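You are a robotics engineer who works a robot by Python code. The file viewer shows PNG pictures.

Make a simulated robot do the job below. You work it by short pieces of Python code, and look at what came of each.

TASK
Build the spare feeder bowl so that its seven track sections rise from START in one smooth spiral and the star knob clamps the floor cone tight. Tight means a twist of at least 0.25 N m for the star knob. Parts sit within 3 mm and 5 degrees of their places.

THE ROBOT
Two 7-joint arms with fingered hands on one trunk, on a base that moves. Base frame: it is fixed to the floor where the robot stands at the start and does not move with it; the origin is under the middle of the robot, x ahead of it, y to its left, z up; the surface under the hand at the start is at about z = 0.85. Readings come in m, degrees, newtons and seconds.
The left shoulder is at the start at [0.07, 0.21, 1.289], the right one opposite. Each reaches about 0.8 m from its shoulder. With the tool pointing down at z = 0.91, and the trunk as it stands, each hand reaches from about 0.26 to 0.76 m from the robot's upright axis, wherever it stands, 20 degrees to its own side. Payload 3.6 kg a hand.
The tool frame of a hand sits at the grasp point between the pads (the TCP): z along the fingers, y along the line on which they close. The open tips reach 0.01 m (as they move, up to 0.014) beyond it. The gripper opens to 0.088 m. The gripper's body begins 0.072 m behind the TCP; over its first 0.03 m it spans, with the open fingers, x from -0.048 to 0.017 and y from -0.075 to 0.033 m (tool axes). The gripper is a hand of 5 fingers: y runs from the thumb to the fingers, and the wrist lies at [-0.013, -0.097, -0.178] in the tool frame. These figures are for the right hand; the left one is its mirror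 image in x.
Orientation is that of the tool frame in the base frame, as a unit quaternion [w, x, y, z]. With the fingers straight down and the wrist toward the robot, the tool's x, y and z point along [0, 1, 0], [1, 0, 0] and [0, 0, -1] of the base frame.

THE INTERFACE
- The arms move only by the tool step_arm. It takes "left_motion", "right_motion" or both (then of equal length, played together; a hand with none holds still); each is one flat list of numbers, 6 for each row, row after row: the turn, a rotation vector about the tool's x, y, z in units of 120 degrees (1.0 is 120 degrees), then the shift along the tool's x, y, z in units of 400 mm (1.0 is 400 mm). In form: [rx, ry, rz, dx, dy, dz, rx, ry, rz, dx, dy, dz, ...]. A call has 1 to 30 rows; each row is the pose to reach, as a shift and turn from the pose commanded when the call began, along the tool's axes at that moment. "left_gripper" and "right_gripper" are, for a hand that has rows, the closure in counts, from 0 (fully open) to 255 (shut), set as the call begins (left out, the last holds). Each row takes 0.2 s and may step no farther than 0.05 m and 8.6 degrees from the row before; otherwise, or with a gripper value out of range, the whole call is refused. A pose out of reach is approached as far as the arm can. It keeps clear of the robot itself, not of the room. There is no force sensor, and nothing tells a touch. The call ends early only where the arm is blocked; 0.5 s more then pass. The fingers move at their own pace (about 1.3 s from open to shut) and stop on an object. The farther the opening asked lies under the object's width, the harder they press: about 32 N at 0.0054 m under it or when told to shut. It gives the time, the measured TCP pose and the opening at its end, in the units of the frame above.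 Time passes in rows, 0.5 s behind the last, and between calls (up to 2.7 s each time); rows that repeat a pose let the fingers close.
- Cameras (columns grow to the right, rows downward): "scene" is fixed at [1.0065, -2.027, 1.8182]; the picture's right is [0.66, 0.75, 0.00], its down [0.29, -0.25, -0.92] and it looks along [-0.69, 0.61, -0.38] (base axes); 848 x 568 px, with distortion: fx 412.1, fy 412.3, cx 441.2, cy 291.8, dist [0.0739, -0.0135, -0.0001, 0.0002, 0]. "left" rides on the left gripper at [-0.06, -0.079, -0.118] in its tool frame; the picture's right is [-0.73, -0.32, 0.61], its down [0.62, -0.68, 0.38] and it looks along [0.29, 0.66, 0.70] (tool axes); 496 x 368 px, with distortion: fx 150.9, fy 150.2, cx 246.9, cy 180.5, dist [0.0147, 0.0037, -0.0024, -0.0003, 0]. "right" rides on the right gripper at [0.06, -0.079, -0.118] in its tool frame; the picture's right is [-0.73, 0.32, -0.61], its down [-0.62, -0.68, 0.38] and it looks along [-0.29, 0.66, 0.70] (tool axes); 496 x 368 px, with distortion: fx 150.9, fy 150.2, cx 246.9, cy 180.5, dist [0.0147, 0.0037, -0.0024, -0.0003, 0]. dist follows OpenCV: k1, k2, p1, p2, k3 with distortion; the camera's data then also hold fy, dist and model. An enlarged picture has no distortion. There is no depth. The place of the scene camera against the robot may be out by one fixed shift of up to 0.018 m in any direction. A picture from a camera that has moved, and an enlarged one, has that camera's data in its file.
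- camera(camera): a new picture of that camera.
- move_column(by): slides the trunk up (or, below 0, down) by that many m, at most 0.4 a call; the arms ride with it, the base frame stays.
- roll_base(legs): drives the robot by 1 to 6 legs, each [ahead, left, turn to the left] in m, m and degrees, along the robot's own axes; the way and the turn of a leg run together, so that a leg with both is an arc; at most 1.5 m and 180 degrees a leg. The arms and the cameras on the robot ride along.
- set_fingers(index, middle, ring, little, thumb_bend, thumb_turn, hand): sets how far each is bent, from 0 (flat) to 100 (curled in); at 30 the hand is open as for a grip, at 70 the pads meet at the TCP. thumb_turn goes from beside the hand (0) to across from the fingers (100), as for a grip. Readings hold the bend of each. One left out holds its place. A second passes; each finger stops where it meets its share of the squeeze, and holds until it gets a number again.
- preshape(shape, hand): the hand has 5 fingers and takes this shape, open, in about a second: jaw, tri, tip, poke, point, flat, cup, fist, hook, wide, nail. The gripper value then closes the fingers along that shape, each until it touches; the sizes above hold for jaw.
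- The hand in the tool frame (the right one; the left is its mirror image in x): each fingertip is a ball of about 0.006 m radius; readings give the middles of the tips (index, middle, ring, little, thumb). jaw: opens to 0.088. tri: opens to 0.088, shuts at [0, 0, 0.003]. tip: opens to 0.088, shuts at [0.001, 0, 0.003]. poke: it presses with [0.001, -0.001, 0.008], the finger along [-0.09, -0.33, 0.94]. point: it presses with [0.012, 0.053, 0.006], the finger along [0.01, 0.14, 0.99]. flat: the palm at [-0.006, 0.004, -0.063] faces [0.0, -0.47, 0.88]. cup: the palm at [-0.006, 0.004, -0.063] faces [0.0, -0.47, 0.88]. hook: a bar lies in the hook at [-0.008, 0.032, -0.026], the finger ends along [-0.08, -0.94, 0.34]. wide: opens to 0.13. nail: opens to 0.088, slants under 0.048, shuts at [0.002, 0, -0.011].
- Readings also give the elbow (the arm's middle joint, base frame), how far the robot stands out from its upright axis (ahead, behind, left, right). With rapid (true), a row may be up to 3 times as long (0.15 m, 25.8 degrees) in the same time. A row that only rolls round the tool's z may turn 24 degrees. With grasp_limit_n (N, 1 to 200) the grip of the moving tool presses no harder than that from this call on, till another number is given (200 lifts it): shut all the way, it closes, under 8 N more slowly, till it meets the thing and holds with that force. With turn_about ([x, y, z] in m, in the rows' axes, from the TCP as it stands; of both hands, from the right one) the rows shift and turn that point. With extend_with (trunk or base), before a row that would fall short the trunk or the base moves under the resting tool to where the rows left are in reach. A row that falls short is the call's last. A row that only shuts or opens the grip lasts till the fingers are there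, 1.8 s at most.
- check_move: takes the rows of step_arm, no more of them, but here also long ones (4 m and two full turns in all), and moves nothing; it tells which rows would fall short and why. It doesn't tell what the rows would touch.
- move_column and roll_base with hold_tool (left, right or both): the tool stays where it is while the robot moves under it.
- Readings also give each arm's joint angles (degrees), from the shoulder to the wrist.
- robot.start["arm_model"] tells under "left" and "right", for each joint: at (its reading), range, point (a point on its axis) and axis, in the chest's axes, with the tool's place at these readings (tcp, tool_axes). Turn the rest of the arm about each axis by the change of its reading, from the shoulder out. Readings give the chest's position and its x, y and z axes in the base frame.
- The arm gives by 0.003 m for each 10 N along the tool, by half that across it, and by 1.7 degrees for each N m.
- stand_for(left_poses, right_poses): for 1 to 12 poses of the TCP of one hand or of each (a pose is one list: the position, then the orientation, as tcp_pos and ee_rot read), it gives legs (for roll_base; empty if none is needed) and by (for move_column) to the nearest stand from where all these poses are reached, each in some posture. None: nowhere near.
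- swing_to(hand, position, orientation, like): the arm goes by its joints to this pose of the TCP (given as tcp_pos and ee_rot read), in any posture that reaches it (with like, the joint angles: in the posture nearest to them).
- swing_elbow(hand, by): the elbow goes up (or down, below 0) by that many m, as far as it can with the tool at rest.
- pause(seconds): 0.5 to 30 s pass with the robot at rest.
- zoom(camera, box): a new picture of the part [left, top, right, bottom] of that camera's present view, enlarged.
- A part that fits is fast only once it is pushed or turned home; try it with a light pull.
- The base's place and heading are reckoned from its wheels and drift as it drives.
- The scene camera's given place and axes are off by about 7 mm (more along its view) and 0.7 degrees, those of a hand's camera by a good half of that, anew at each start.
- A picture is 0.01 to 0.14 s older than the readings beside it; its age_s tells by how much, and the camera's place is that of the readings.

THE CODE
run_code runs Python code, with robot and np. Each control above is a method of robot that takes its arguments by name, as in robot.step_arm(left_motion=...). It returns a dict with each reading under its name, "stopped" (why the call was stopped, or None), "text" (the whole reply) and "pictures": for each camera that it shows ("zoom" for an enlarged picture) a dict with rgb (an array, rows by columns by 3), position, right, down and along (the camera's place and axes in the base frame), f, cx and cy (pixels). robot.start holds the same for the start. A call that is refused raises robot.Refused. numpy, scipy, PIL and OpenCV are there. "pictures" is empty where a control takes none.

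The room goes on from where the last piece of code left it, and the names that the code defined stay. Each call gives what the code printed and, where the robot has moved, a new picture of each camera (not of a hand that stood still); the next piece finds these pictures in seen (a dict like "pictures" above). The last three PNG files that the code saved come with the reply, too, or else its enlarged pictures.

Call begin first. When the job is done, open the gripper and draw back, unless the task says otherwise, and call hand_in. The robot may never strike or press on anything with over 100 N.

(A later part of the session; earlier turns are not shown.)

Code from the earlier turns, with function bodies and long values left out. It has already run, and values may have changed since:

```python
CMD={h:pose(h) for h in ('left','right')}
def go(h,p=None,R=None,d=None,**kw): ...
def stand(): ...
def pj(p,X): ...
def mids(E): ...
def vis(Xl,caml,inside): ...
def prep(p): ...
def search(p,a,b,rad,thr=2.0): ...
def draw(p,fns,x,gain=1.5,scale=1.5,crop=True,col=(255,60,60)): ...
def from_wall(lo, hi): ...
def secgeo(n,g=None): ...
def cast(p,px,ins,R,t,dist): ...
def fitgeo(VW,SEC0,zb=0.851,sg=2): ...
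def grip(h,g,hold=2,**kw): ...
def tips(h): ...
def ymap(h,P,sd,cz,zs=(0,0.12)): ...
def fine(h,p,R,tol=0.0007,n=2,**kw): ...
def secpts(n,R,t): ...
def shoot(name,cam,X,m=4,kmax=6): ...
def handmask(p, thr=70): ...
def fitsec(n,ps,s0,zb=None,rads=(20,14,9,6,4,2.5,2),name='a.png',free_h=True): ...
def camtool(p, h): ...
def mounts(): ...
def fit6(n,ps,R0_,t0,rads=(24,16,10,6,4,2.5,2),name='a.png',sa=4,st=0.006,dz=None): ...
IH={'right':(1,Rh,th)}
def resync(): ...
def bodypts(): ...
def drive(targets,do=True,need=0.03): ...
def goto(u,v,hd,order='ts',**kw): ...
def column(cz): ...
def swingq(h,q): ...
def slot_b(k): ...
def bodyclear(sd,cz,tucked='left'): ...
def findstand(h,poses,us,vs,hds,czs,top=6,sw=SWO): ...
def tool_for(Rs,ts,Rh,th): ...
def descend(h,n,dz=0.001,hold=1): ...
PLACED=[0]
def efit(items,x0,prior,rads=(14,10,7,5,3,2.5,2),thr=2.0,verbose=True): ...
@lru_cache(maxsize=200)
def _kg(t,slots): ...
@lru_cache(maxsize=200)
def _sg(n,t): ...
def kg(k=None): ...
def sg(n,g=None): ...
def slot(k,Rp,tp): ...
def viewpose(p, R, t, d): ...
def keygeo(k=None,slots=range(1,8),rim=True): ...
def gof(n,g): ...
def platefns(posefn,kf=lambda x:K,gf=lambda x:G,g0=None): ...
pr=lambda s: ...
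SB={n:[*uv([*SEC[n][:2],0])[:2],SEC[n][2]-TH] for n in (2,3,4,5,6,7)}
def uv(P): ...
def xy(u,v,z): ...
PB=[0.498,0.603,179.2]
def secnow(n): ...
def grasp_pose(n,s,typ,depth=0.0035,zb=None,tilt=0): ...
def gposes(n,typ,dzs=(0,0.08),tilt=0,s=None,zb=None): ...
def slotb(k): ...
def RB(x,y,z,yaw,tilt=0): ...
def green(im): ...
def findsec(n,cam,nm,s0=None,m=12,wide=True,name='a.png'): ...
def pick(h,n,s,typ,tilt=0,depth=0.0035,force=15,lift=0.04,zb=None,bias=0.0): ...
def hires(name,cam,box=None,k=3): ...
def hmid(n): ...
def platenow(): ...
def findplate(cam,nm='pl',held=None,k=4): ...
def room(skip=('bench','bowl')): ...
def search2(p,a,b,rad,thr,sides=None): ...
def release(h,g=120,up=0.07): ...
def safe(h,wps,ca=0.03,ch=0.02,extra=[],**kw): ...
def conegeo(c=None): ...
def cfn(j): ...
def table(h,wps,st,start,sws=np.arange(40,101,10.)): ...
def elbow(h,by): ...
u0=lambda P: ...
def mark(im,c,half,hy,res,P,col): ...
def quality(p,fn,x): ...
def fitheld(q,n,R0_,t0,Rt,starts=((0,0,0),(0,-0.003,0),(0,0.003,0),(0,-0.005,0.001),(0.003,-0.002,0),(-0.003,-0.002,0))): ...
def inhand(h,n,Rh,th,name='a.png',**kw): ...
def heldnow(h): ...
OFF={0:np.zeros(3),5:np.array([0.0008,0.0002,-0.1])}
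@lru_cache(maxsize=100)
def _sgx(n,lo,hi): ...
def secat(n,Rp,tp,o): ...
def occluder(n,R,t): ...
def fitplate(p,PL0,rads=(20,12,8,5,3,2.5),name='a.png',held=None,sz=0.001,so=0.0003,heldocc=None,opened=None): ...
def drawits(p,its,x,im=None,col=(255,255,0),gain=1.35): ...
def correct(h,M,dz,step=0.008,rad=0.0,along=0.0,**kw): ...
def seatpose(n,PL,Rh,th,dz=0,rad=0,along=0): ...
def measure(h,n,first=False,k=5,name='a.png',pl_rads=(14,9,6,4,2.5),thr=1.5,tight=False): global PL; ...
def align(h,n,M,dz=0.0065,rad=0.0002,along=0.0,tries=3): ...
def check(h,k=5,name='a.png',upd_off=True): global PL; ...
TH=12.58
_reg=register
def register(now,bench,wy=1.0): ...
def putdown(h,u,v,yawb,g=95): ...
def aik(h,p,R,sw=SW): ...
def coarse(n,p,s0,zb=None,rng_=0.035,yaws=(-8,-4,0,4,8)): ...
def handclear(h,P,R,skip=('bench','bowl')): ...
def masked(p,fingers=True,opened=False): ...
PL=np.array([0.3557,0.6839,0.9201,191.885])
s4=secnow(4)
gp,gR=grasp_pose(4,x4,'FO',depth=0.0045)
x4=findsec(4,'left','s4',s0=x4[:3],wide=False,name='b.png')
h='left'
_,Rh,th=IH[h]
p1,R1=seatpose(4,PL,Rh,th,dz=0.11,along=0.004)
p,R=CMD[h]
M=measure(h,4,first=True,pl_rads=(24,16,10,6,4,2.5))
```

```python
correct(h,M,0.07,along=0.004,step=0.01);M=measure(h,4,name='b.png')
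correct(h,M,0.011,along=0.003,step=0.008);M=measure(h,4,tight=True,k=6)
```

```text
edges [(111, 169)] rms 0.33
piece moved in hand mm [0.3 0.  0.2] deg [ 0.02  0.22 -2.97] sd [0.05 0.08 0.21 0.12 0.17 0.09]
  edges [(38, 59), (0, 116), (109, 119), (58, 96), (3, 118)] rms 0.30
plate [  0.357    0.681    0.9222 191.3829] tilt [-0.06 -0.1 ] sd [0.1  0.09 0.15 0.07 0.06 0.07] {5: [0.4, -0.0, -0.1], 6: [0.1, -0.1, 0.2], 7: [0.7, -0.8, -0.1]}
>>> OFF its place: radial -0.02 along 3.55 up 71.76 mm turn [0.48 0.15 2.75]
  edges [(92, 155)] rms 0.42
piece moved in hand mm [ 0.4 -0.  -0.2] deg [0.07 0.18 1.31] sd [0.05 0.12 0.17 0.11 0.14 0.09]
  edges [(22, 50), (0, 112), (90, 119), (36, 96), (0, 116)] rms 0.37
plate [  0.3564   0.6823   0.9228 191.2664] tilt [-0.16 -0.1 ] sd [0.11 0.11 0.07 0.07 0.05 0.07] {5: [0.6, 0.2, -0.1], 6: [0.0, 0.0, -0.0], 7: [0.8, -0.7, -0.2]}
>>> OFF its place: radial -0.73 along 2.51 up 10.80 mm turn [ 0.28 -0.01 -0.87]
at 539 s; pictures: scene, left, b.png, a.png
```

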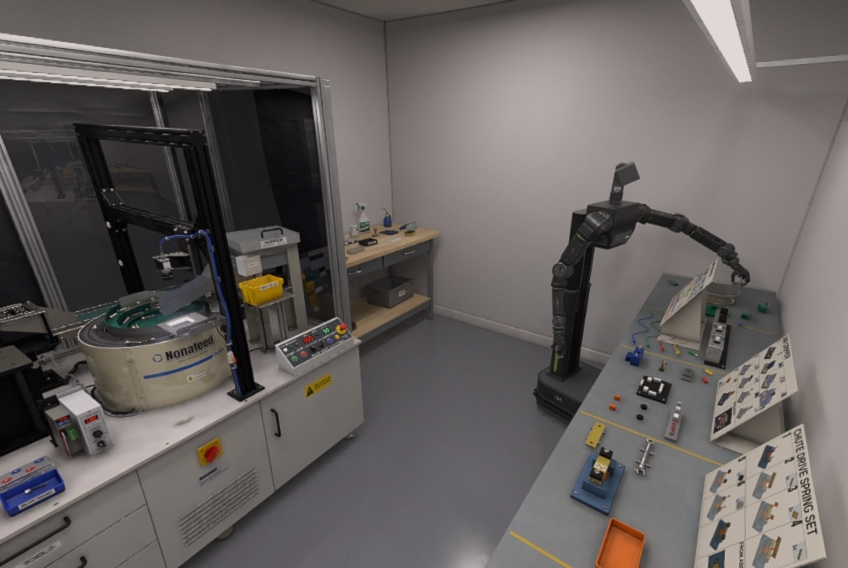

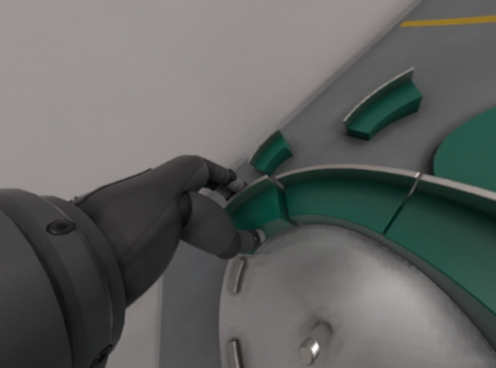

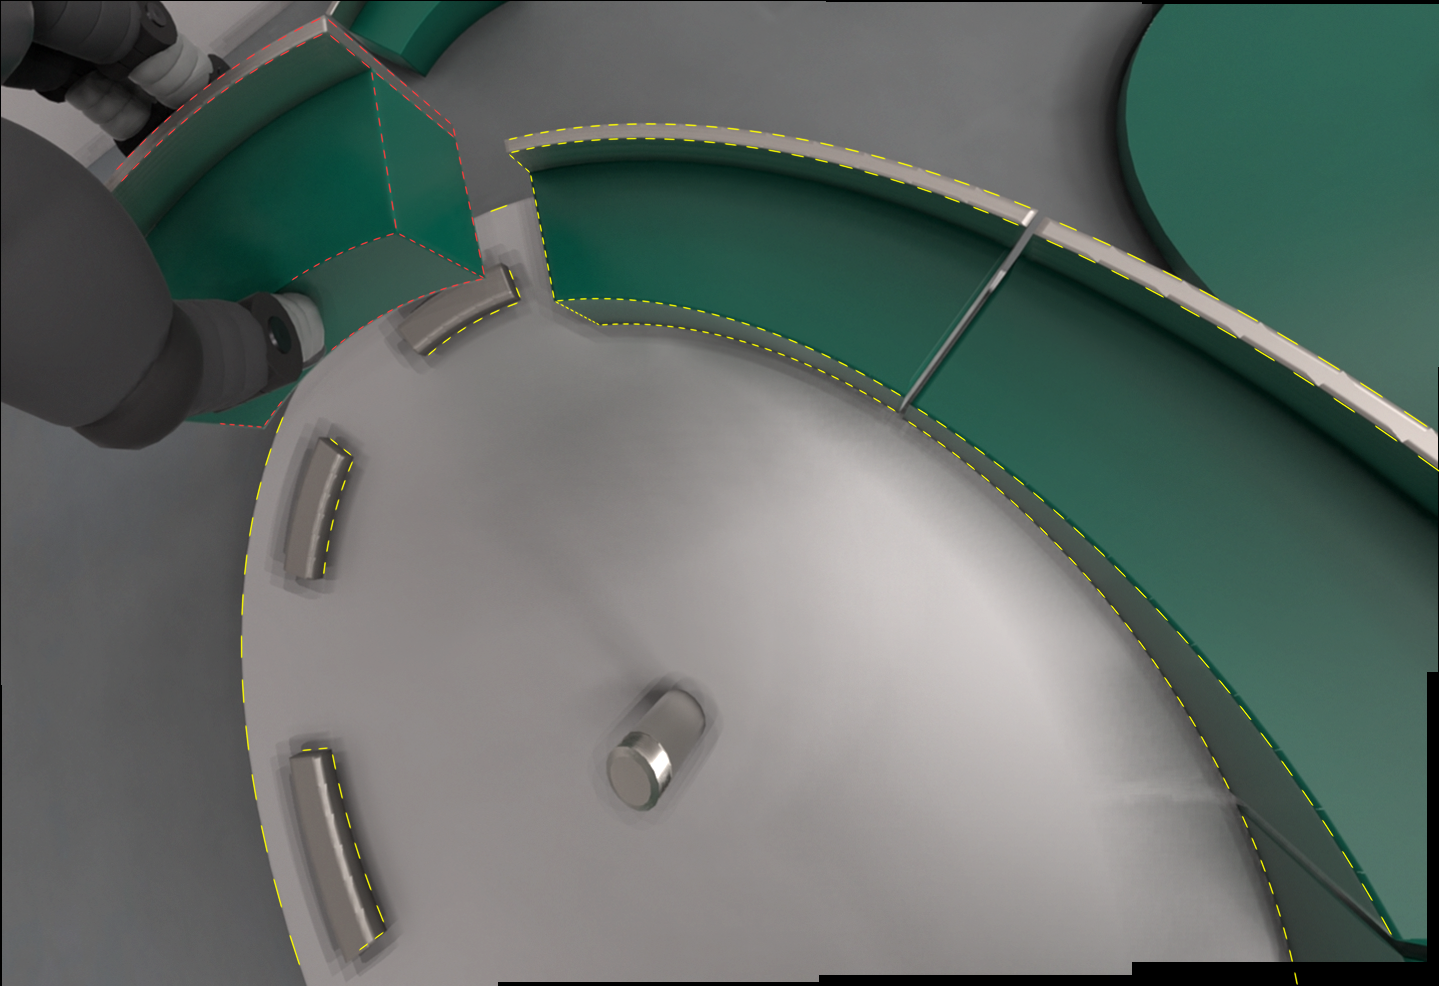

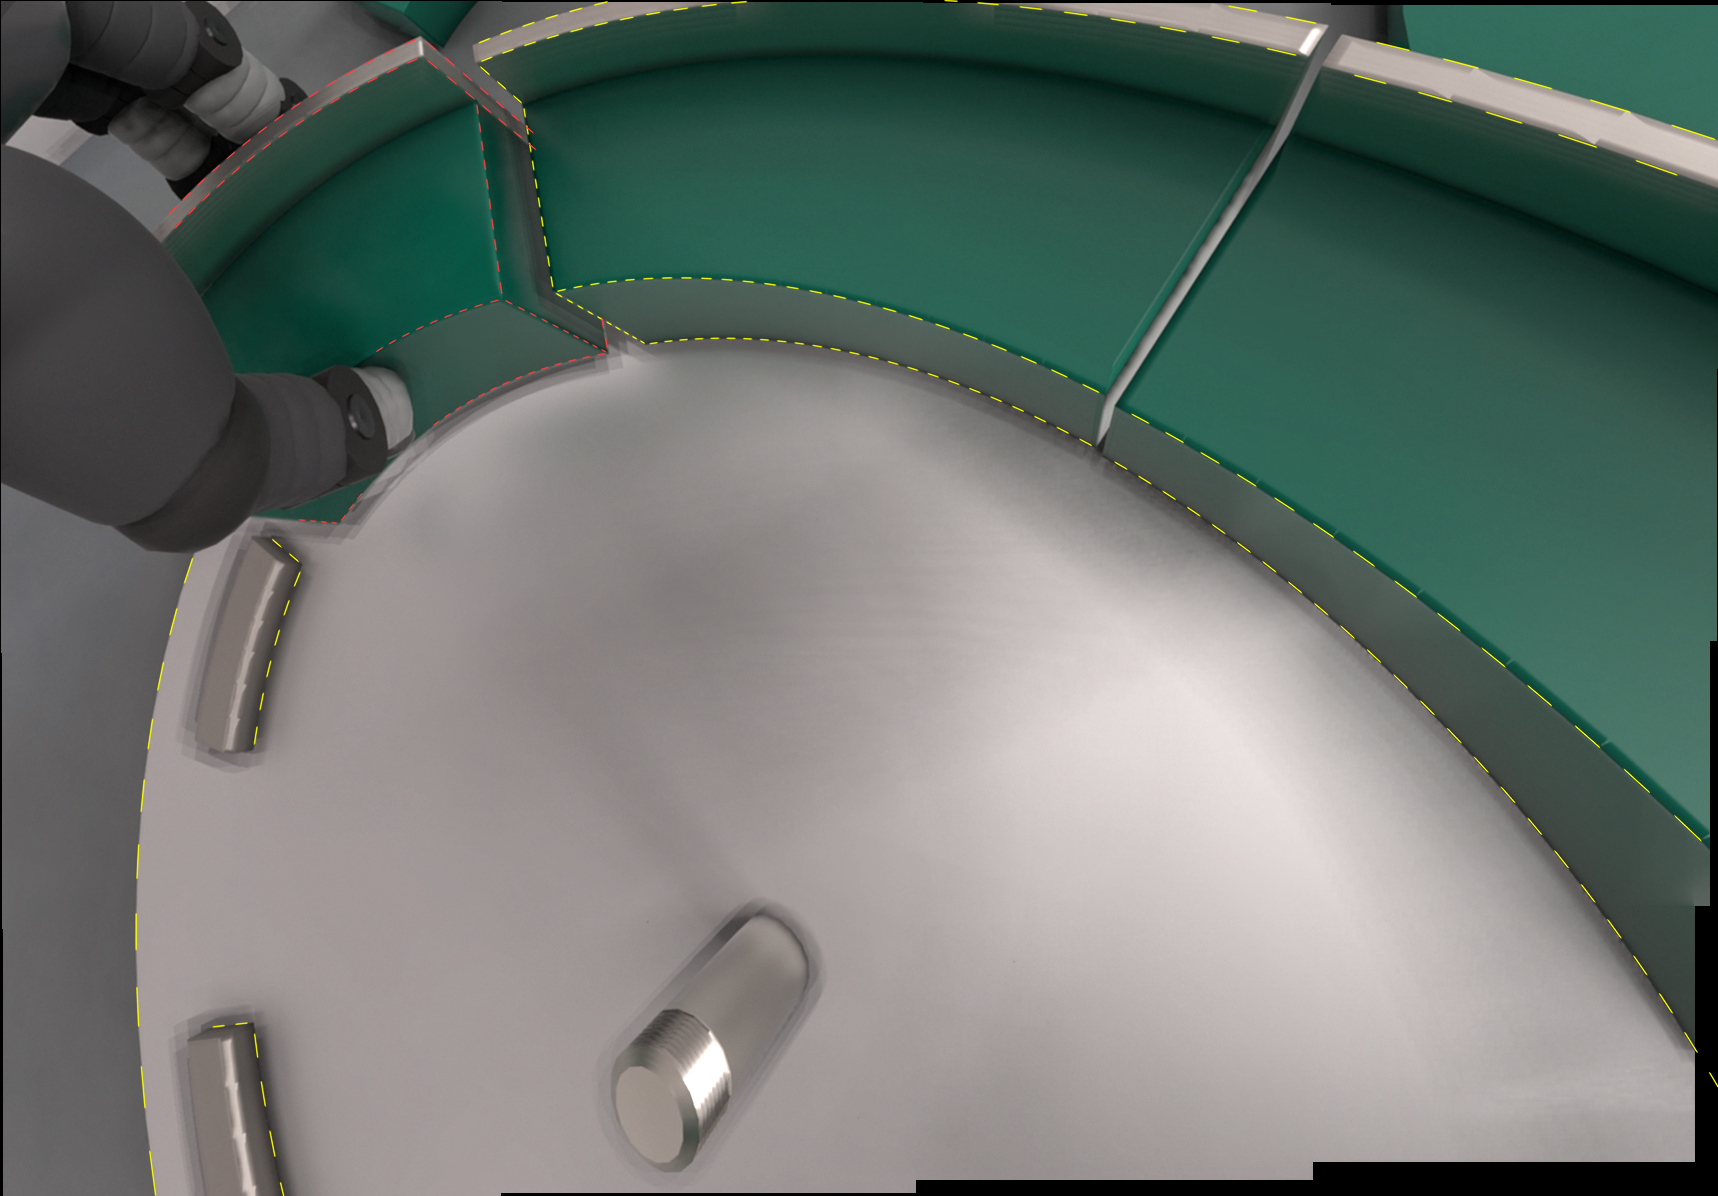

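```python
M=align(h,4,M,rad=0.0003,along=0.0001)
assert np.hypot(M['e'][0]-0.0003,M['e'][1])<0.0009
go(h,d=[0,0,-(M['e'][2]+0.002)],step=0.0015,hold=2);M=measure(h,4,tight=True,k=6)
```

```text
edges [(84, 144)] rms 0.27
piece moved in hand mm [-0.1 -0.  -0.2] deg [-0.06 -0.08  0.15] sd [0.05 0.12 0.17 0.11 0.14 0.09]
  edges [(22, 49), (0, 107), (100, 118), (31, 96), (0, 117)] rms 0.39
plate [  0.3551   0.6811   0.9221 191.2911] tilt [-0.22 -0.13] sd [0.11 0.11 0.07 0.07 0.05 0.07] {5: [0.5, 0.2, -0.0], 6: [-0.0, 0.0, -0.0], 7: [0.8, -0.7, -0.2]}
>>> OFF its place: radial 0.66 along 0.06 up 6.63 mm turn [-0.28 -0.13 -0.16]
left at [0.4502 0.6999 0.9523] err mm [ 0.1 -0.6  0.6] deg [ 0.15 -0.03  0.11] w 0.023
  edges [(79, 142)] rms 0.34
piece moved in hand mm [-0.1 -0.1 -0.2] deg [0.1  0.32 0.92] sd [0.05 0.13 0.17 0.12 0.14 0.09]
  edges [(19, 50), (0, 109), (75, 119), (30, 96), (0, 118)] rms 0.40
plate [  0.3562   0.6812   0.9222 191.1093] tilt [-0.15 -0.11] sd [0.11 0.12 0.08 0.07 0.04 0.07] {5: [0.6, 0.1, -0.0], 6: [0.1, 0.0, -0.0], 7: [0.8, -0.7, -0.2]}
>>> OFF its place: radial 0.70 along 0.43 up -0.16 mm turn [ 0.13 -0.11 -1.05]
at 543 s; pictures: scene, left, a.png
```

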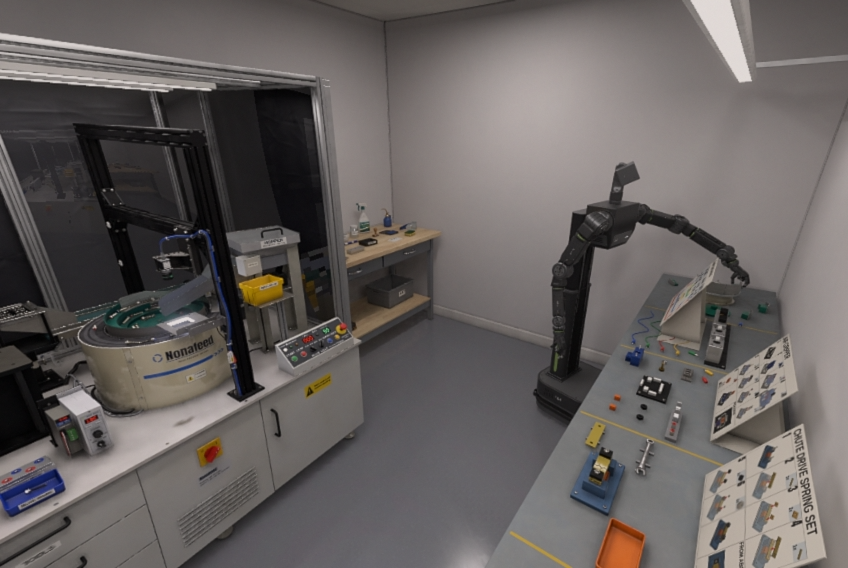

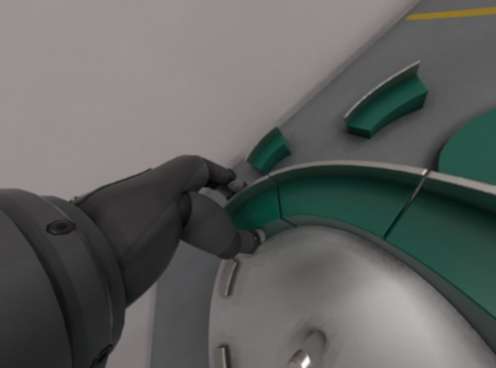

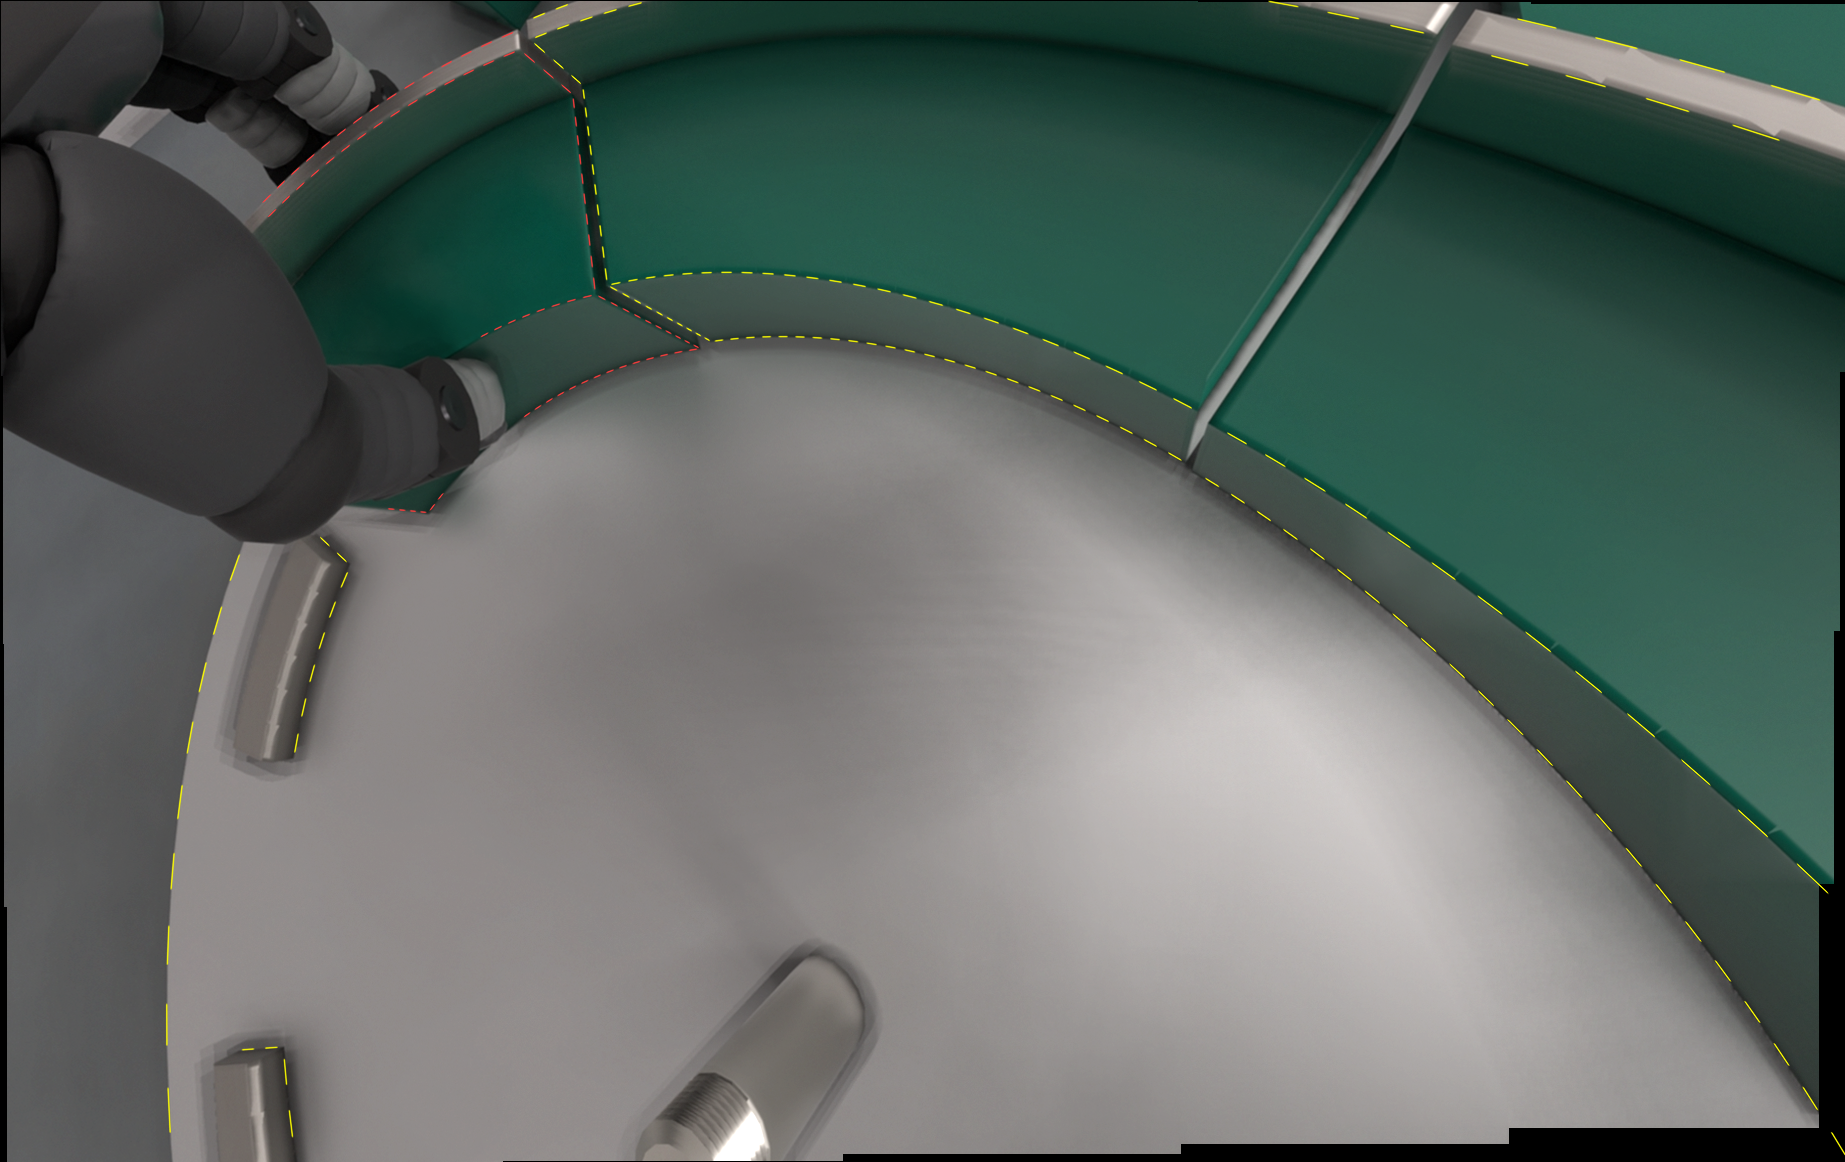

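```python
release(h); PLACED.append(4); OFF[4]=np.array([0.0005,0.0003,0.]); IH[h]=None
check(h)
register([PL[0],PL[1],PL[3]],PB)
s1=secnow(1);gp,gR=grasp_pose(1,s1,'TO');print(hmid(1),gp,uv(gp))
```

```text
left at [0.4493 0.7002 1.022 ] err mm [-0.8 -0.3  0.3] deg [ 0.07 -0.12  0.11] w 0.0459
  edges [(18, 51), (0, 115), (93, 96), (58, 96), (7, 118), (83, 120)] rms 0.25
plate [  0.3565   0.6813   0.9214 191.3774] tilt [-0.06 -0.13] sd [0.23 0.14 0.16 0.16 0.06 0.07] {5: [0.4, 0.3, 0.0], 6: [-0.1, -0.1, 0.1], 7: [0.4, -0.9, 0.1], 4: [0.4, 0.3, -1.2]}
section 5 radial 0.36 along 0.31 yaw 0.02 sd [0.2  0.57 0.36] | free fit: up 0.20 (sd 0.40) tilt [ 0.19 -0.01]
section 6 radial -0.07 along -0.06 yaw 0.14 sd [0.16 0.58 0.38] | free fit: up 0.60 (sd 0.36) tilt [-0.   -0.15]
section 7 radial 0.44 along -0.87 yaw 0.05 sd [0.24 0.61 0.42] | free fit: up 0.03 (sd 1.36) tilt [-0.03  0.01]
section 4 radial 0.42 along 0.27 yaw -1.22 sd [0.23 0.31 0.19] | free fit: up 0.60 (sd 0.48) tilt [ 0.62 -0.31]
map: O [-0.0031 -0.0132  0.    ] TH 12.18 stand [ -0.097   0.258 -14.477]
0.01515 [0.1063 0.7765 0.8627] [0.2735 0.7489 0.8627]
at 548 s; pictures: scene, left, a.png
```

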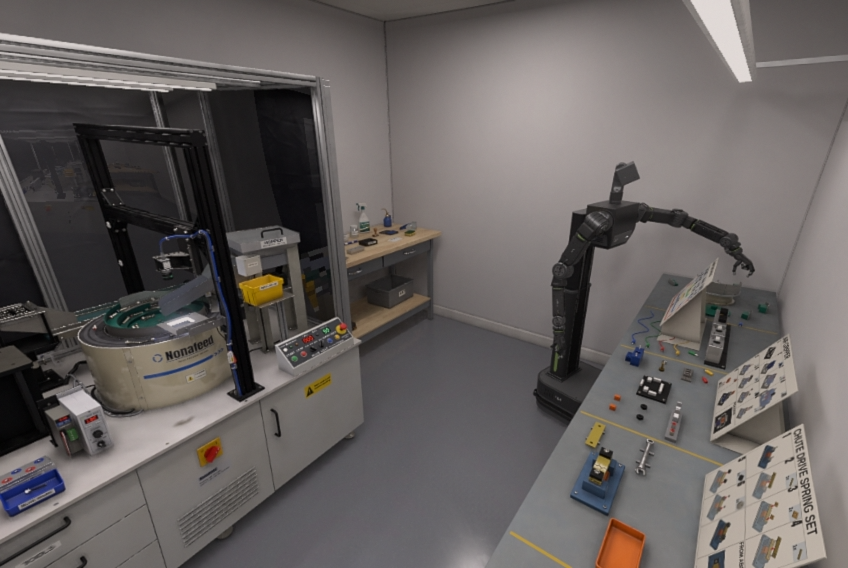

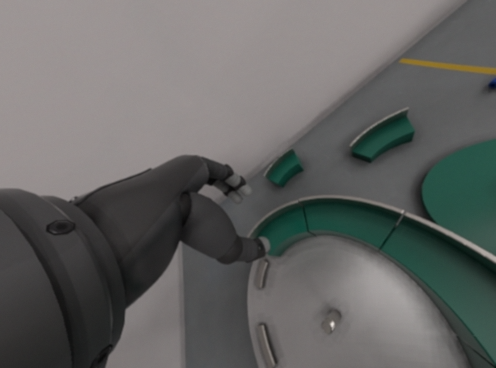

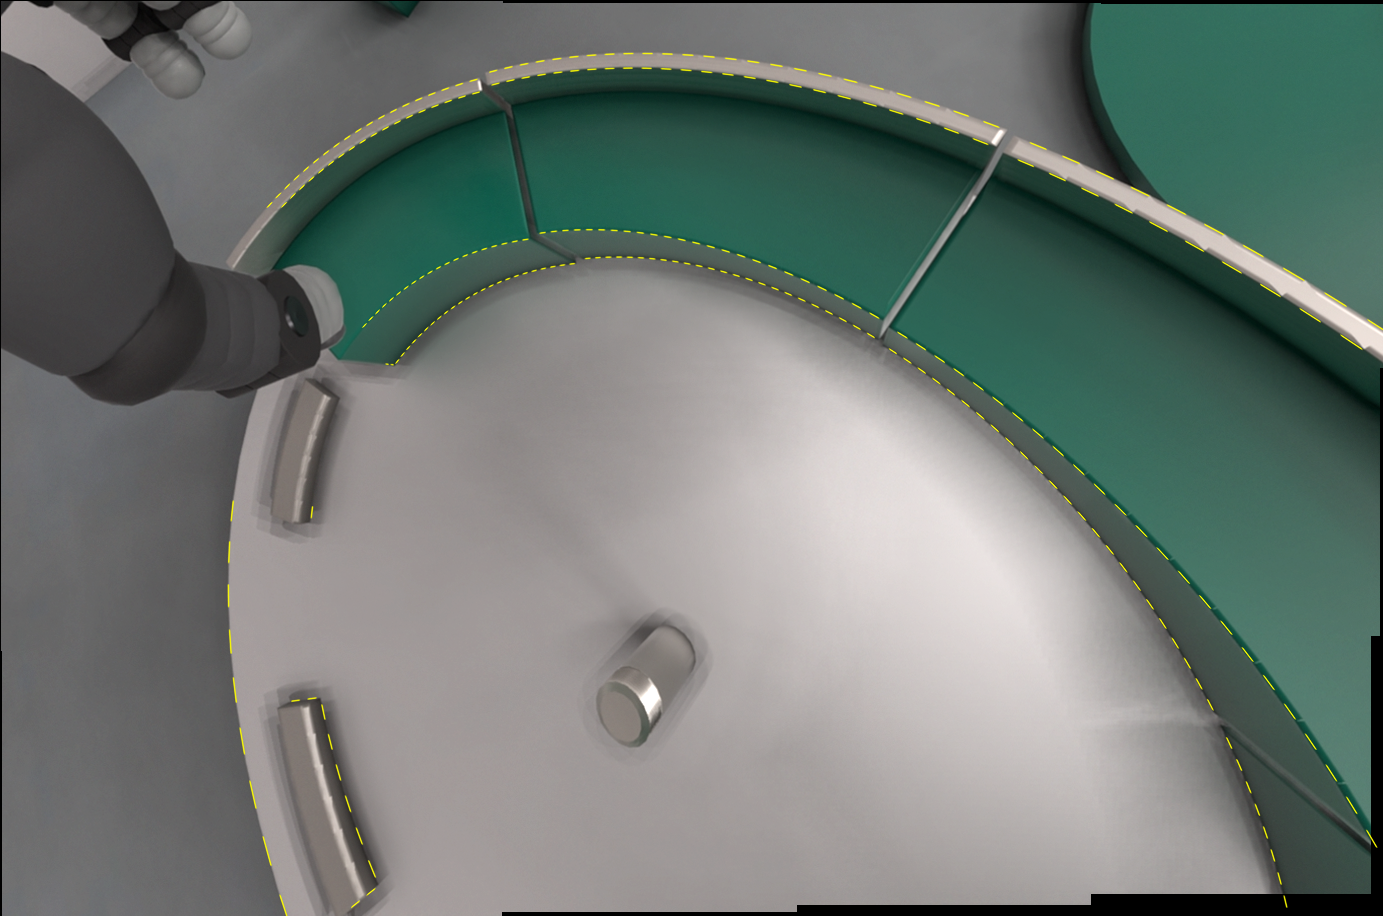

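```python
x2=findsec(2,h,'s2',name='b.png');x3=findsec(3,h,'s3',name='c.png')
p,R=CMD[h]
safe(h,[(p+[0,0,0.04],R),([gp[0],gp[1],p[2]+0.04],gR),(gp+[0,0,0.12],gR)],step=0.03,grip=90,extra=[(gp,gR)])
x1=findsec(1,h,'s1')
```

```text
edges [(165, 170)] rms 0.37
sec 2 [0.5542 0.523  5.2361] uv [0.6579 0.4066] yaw_b -6.9 z 0.8506 dh -0.4 mm sd [0.15 0.11 0.08 0.3  0.14]
b.png cell 550 484
  edges [(193, 196)] rms 0.35
sec 3 [ 0.5912  0.6829 15.5812] uv [0.7278 0.5551] yaw_b 3.4 z 0.8516 dh -1.0 mm sd [0.22 0.07 0.11 0.35 0.15]
c.png cell 367 374
rows 21 unreach [] sw 24..81 end 24 min margin 18 arm clear 0.144 self 0.264 hand (0.123, 10, 'leg')
left at [0.1069 0.7757 0.9844] err mm [ 0.6 -0.8  1.8] deg [-0.1   0.05 -0.02] w 0.055
   sw (np.float64(57.00000000000001), np.float64(26.677841916869625)) [('left', 0.147, [-0.04, 0.75, 1.36]), ('leg', 0.154, [0.27, 0.75, 0.97])]
  edges [(141, 153)] rms 0.28
sec 1 [  0.106    0.7736 221.8602] uv [0.2726 0.7461] yaw_b 209.7 z 0.8518 dh 0.8 mm sd [0.04 0.09 0.07 0.46 0.4 ]
a.png cell 480 380
at 554 s; pictures: scene, left, b.png, c.png, a.png
```

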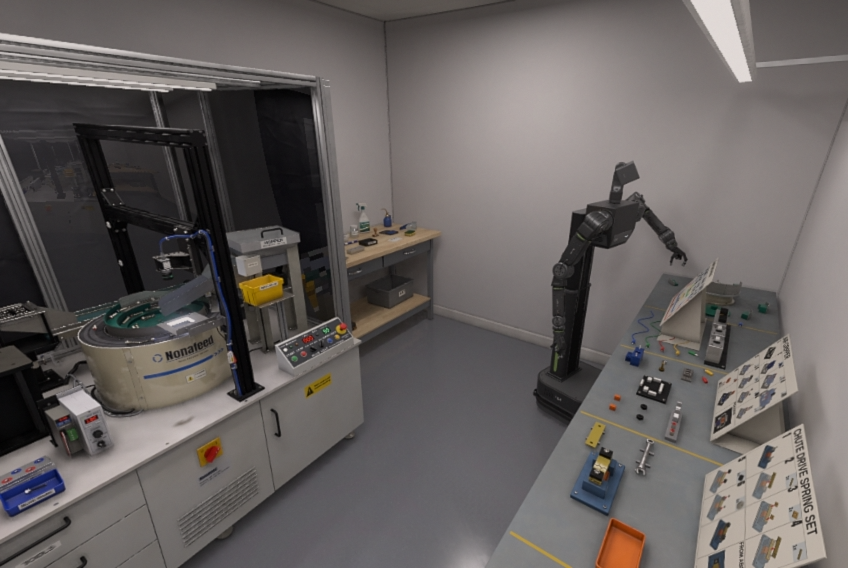

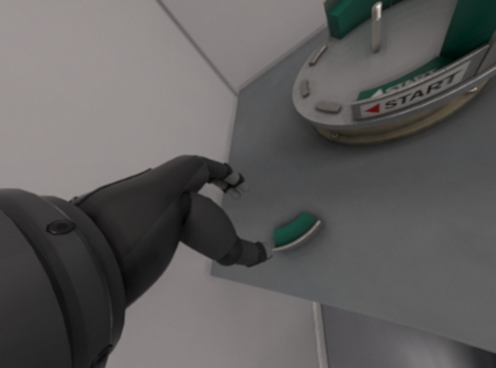

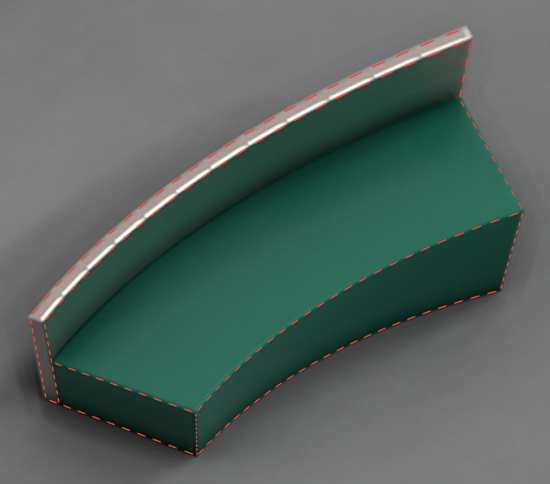

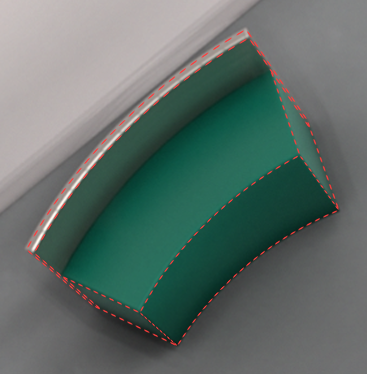

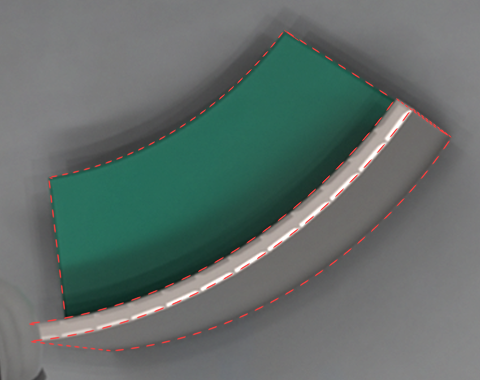

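```python
SB[2]=[*uv([x2[0],x2[1],0])[:2],x2[2]-TH];SB[3]=[*uv([x3[0],x3[1],0])[:2],x3[2]-TH]
gp,gR=grasp_pose(1,x1,'TO',depth=0.004)
fine(h,gp+[0,0,0.04],gR,step=0.02,n=1)
x1=findsec(1,h,'s1',s0=x1[:3],wide=False,name='b.png')
pick(h,1,x1,'TO',depth=0.004,force=15,lift=0.04)
```

```text
left at [0.1054 0.7735 0.9002] uv [0.272  0.7461 0.9002] err mm [-1.2 -0.7 -2. ] deg [-0.15 -0.06  0.13] sw (np.float64(51.0), np.float64(0.0685969417572494)) w 0.055
  edges [(123, 149)] rms 0.30
sec 1 [  0.1055   0.7744 221.8356] uv [0.2723 0.7469] yaw_b 209.7 z 0.8520 dh 0.1 mm sd [0.04 0.09 0.07 0.29 0.22]
b.png cell 622 478
left at [0.1049 0.7742 0.8623] uv [0.2717 0.7469 0.8623] err mm [-1.2 -0.7  0.1] deg [-0.01  0.26  0.01] sw (np.float64(27.0), np.float64(3.592956048141673)) w 0.055
closed 0.0268 [ -6.8  18.7   2.9   6.9  20.2   3.4  -0.8 -20.6   3.1]
left at [0.1072 0.7764 0.9008] err mm [ 1.2  2.  -0.5] deg [ 0.09  0.21 -0.13] w 0.0271
  quality 49
in hand t mm [-0.6 -3.9  9.3] shift [-0.6 -3.1 -1.8] turn (tool xyz) [ 0.71  0.28 -0.23] section tilt 1.04
at 566 s; pictures: scene, left, b.png, a.png
```

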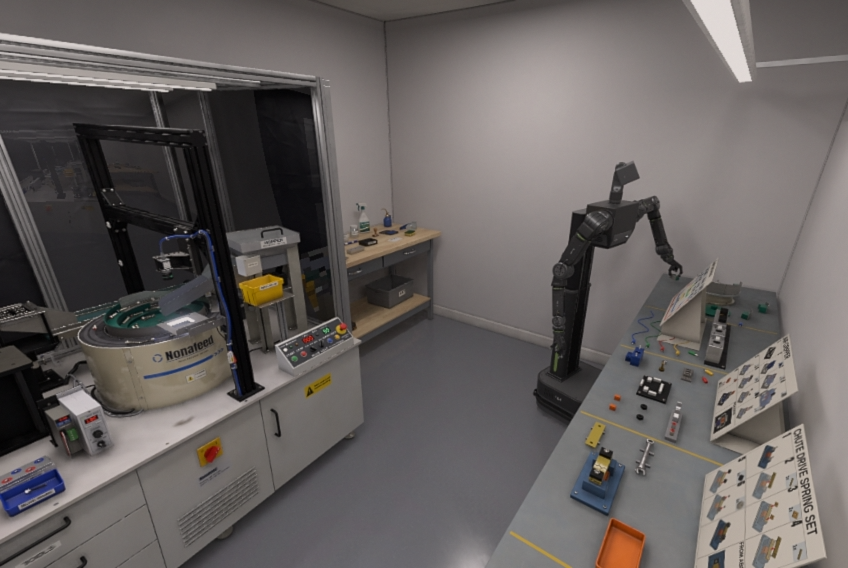

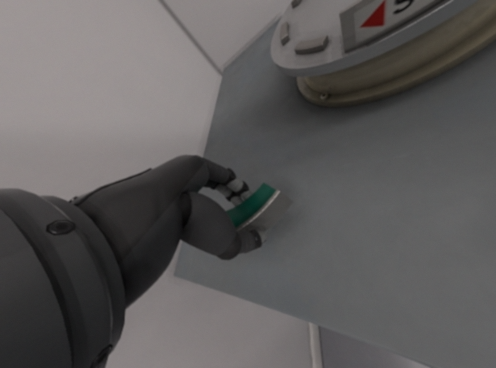

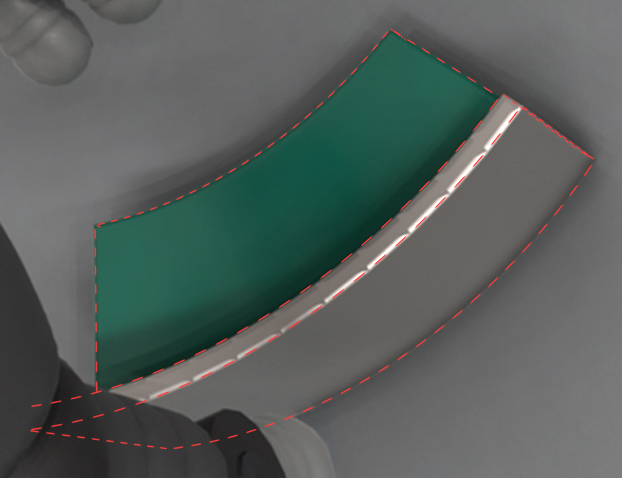

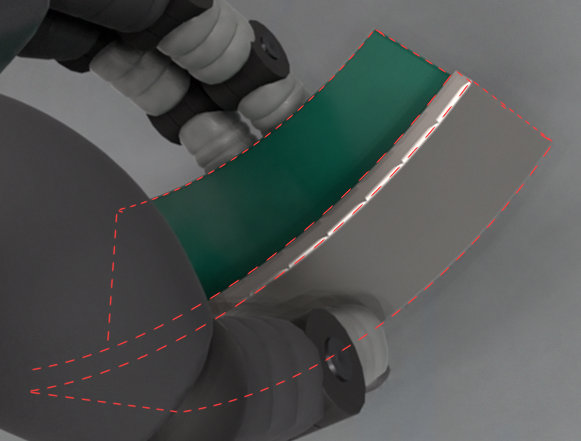

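```python
_,Rh,th=IH[h];print(np.round(tips(h),1))
p1,R1=seatpose(1,PL,Rh,th,dz=0.08,along=-0.004);p,R=CMD[h]
safe(h,[([p[0],p[1],p1[2]],R),(p1,R1)],step=0.025,astep=6,extra=[seatpose(1,PL,Rh,th)])
M=measure(h,1,first=True,pl_rads=(24,16,10,6,4,2.5))
```

```text
[[ -6.8  18.7   2.9]
 [  6.9  20.2   3.4]
 [ 21.3  -4.1 -55. ]
 [ 30.5  -4.8 -59.2]
 [  0.3 -21.2   1.5]]
rows 17 unreach [] sw 36..63 end 63 min margin 20 arm clear 0.074 self 0.294 hand (0.159, 8, 'left')
left at [0.2844 0.7341 1.011 ] err mm [ 0.8 -1.3  0.2] deg [0.27 0.37 0.05] w 0.0263
   sw (np.float64(42.0), np.float64(-10.463743178348466)) [('left', 0.159, [0.38, 0.75, 1.19]), ('leg', 0.226, [0.44, 0.67, 0.99])]
  quality 57
piece moved in hand mm [-0.2  0.1  0.7] deg [-0.26 -0.91 -0.61] sd [0.26 0.11 0.36 0.2  0.13 0.14]
  edges [(13, 44), (136, 146), (87, 96), (52, 96), (72, 117), (8, 146)] rms 0.35
plate [  0.3566   0.6804   0.9215 191.5139] tilt [-0.06  0.11] sd [0.1  0.12 0.15 0.07 0.07 0.06] {5: [0.9, 0.2, -0.2], 6: [0.3, -0.1, 0.1], 7: [0.8, -0.5, -0.2], 4: [0.5, 0.2, -1.2]}
>>> OFF its place: radial -1.32 along -3.45 up 79.65 mm turn [ 0.79 -0.18  0.56]
at 571 s; pictures: scene, left, a.png
```

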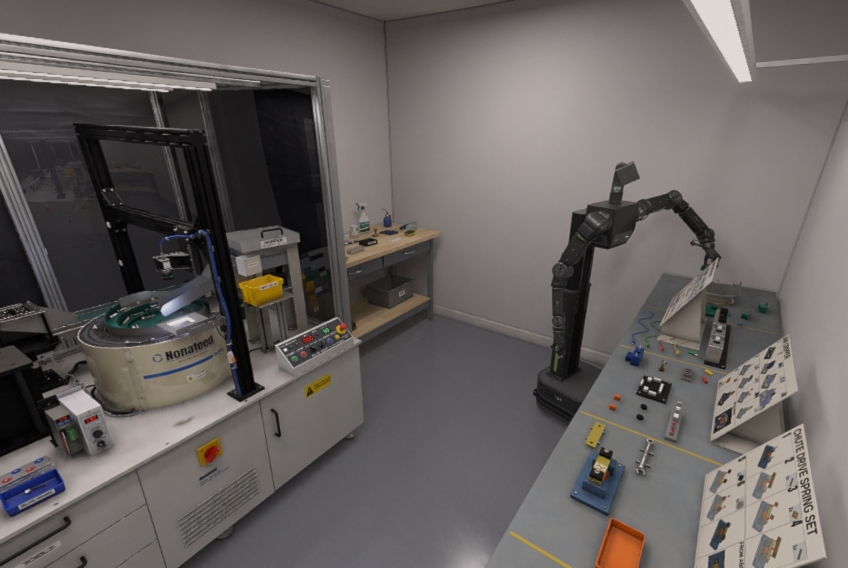

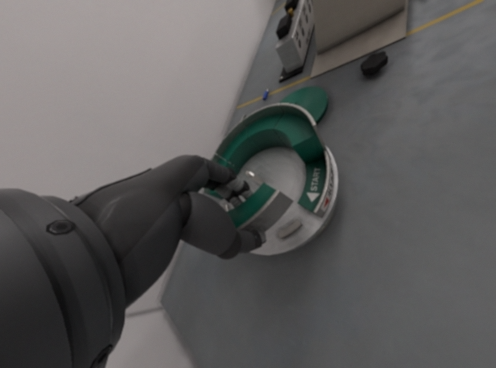

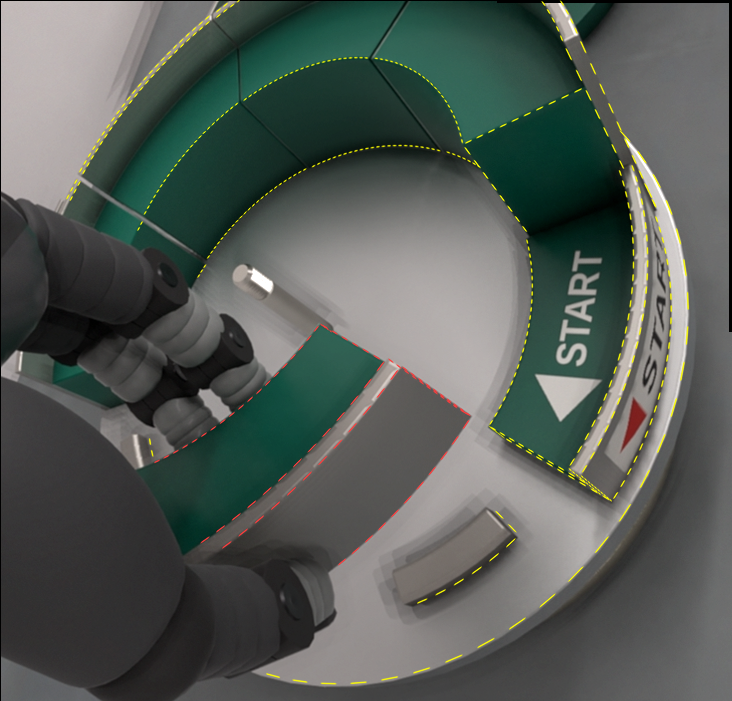

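```python
correct(h,M,0.035,along=-0.003,step=0.01);M=measure(h,1,name='b.png')
correct(h,M,0.011,along=-0.002,step=0.006);M=measure(h,1,tight=True,k=6)
```

```text
edges [(83, 146)] rms 0.26
piece moved in hand mm [-0.  -0.2 -0.3] deg [ 0.1   0.11 -0.13] sd [0.34 0.12 0.44 0.19 0.14 0.15]
  edges [(7, 47), (124, 146), (56, 96), (52, 96), (65, 118), (8, 146)] rms 0.33
plate [  0.3563   0.6806   0.9216 191.7261] tilt [-0.11  0.09] sd [0.1  0.11 0.12 0.07 0.06 0.05] {5: [0.9, 0.2, -0.1], 6: [0.4, -0.1, 0.2], 7: [0.7, -0.7, -0.2], 4: [0.5, 0.2, -1.2]}
>>> OFF its place: radial 2.95 along -3.28 up 34.07 mm turn [ 0.13  0.3  -0.09]
  edges [(80, 142)] rms 0.28
piece moved in hand mm [-0.1  0.   0. ] deg [-0.05  0.02 -0.06] sd [0.16 0.07 0.2  0.16 0.11 0.13]
  edges [(3, 48), (120, 131), (44, 96), (48, 96), (57, 110), (4, 146)] rms 0.33
plate [  0.357    0.6803   0.9213 191.4793] tilt [-0.12  0.13] sd [0.09 0.11 0.1  0.05 0.06 0.04] {5: [0.7, 0.2, -0.1], 6: [0.3, -0.1, 0.2], 7: [0.7, -0.5, 0.0], 4: [0.5, 0.2, -1.2]}
>>> OFF its place: radial -1.73 along -1.79 up 14.54 mm turn [-0.33  0.08  0.32]
at 575 s; pictures: scene, left, b.png, a.png
```

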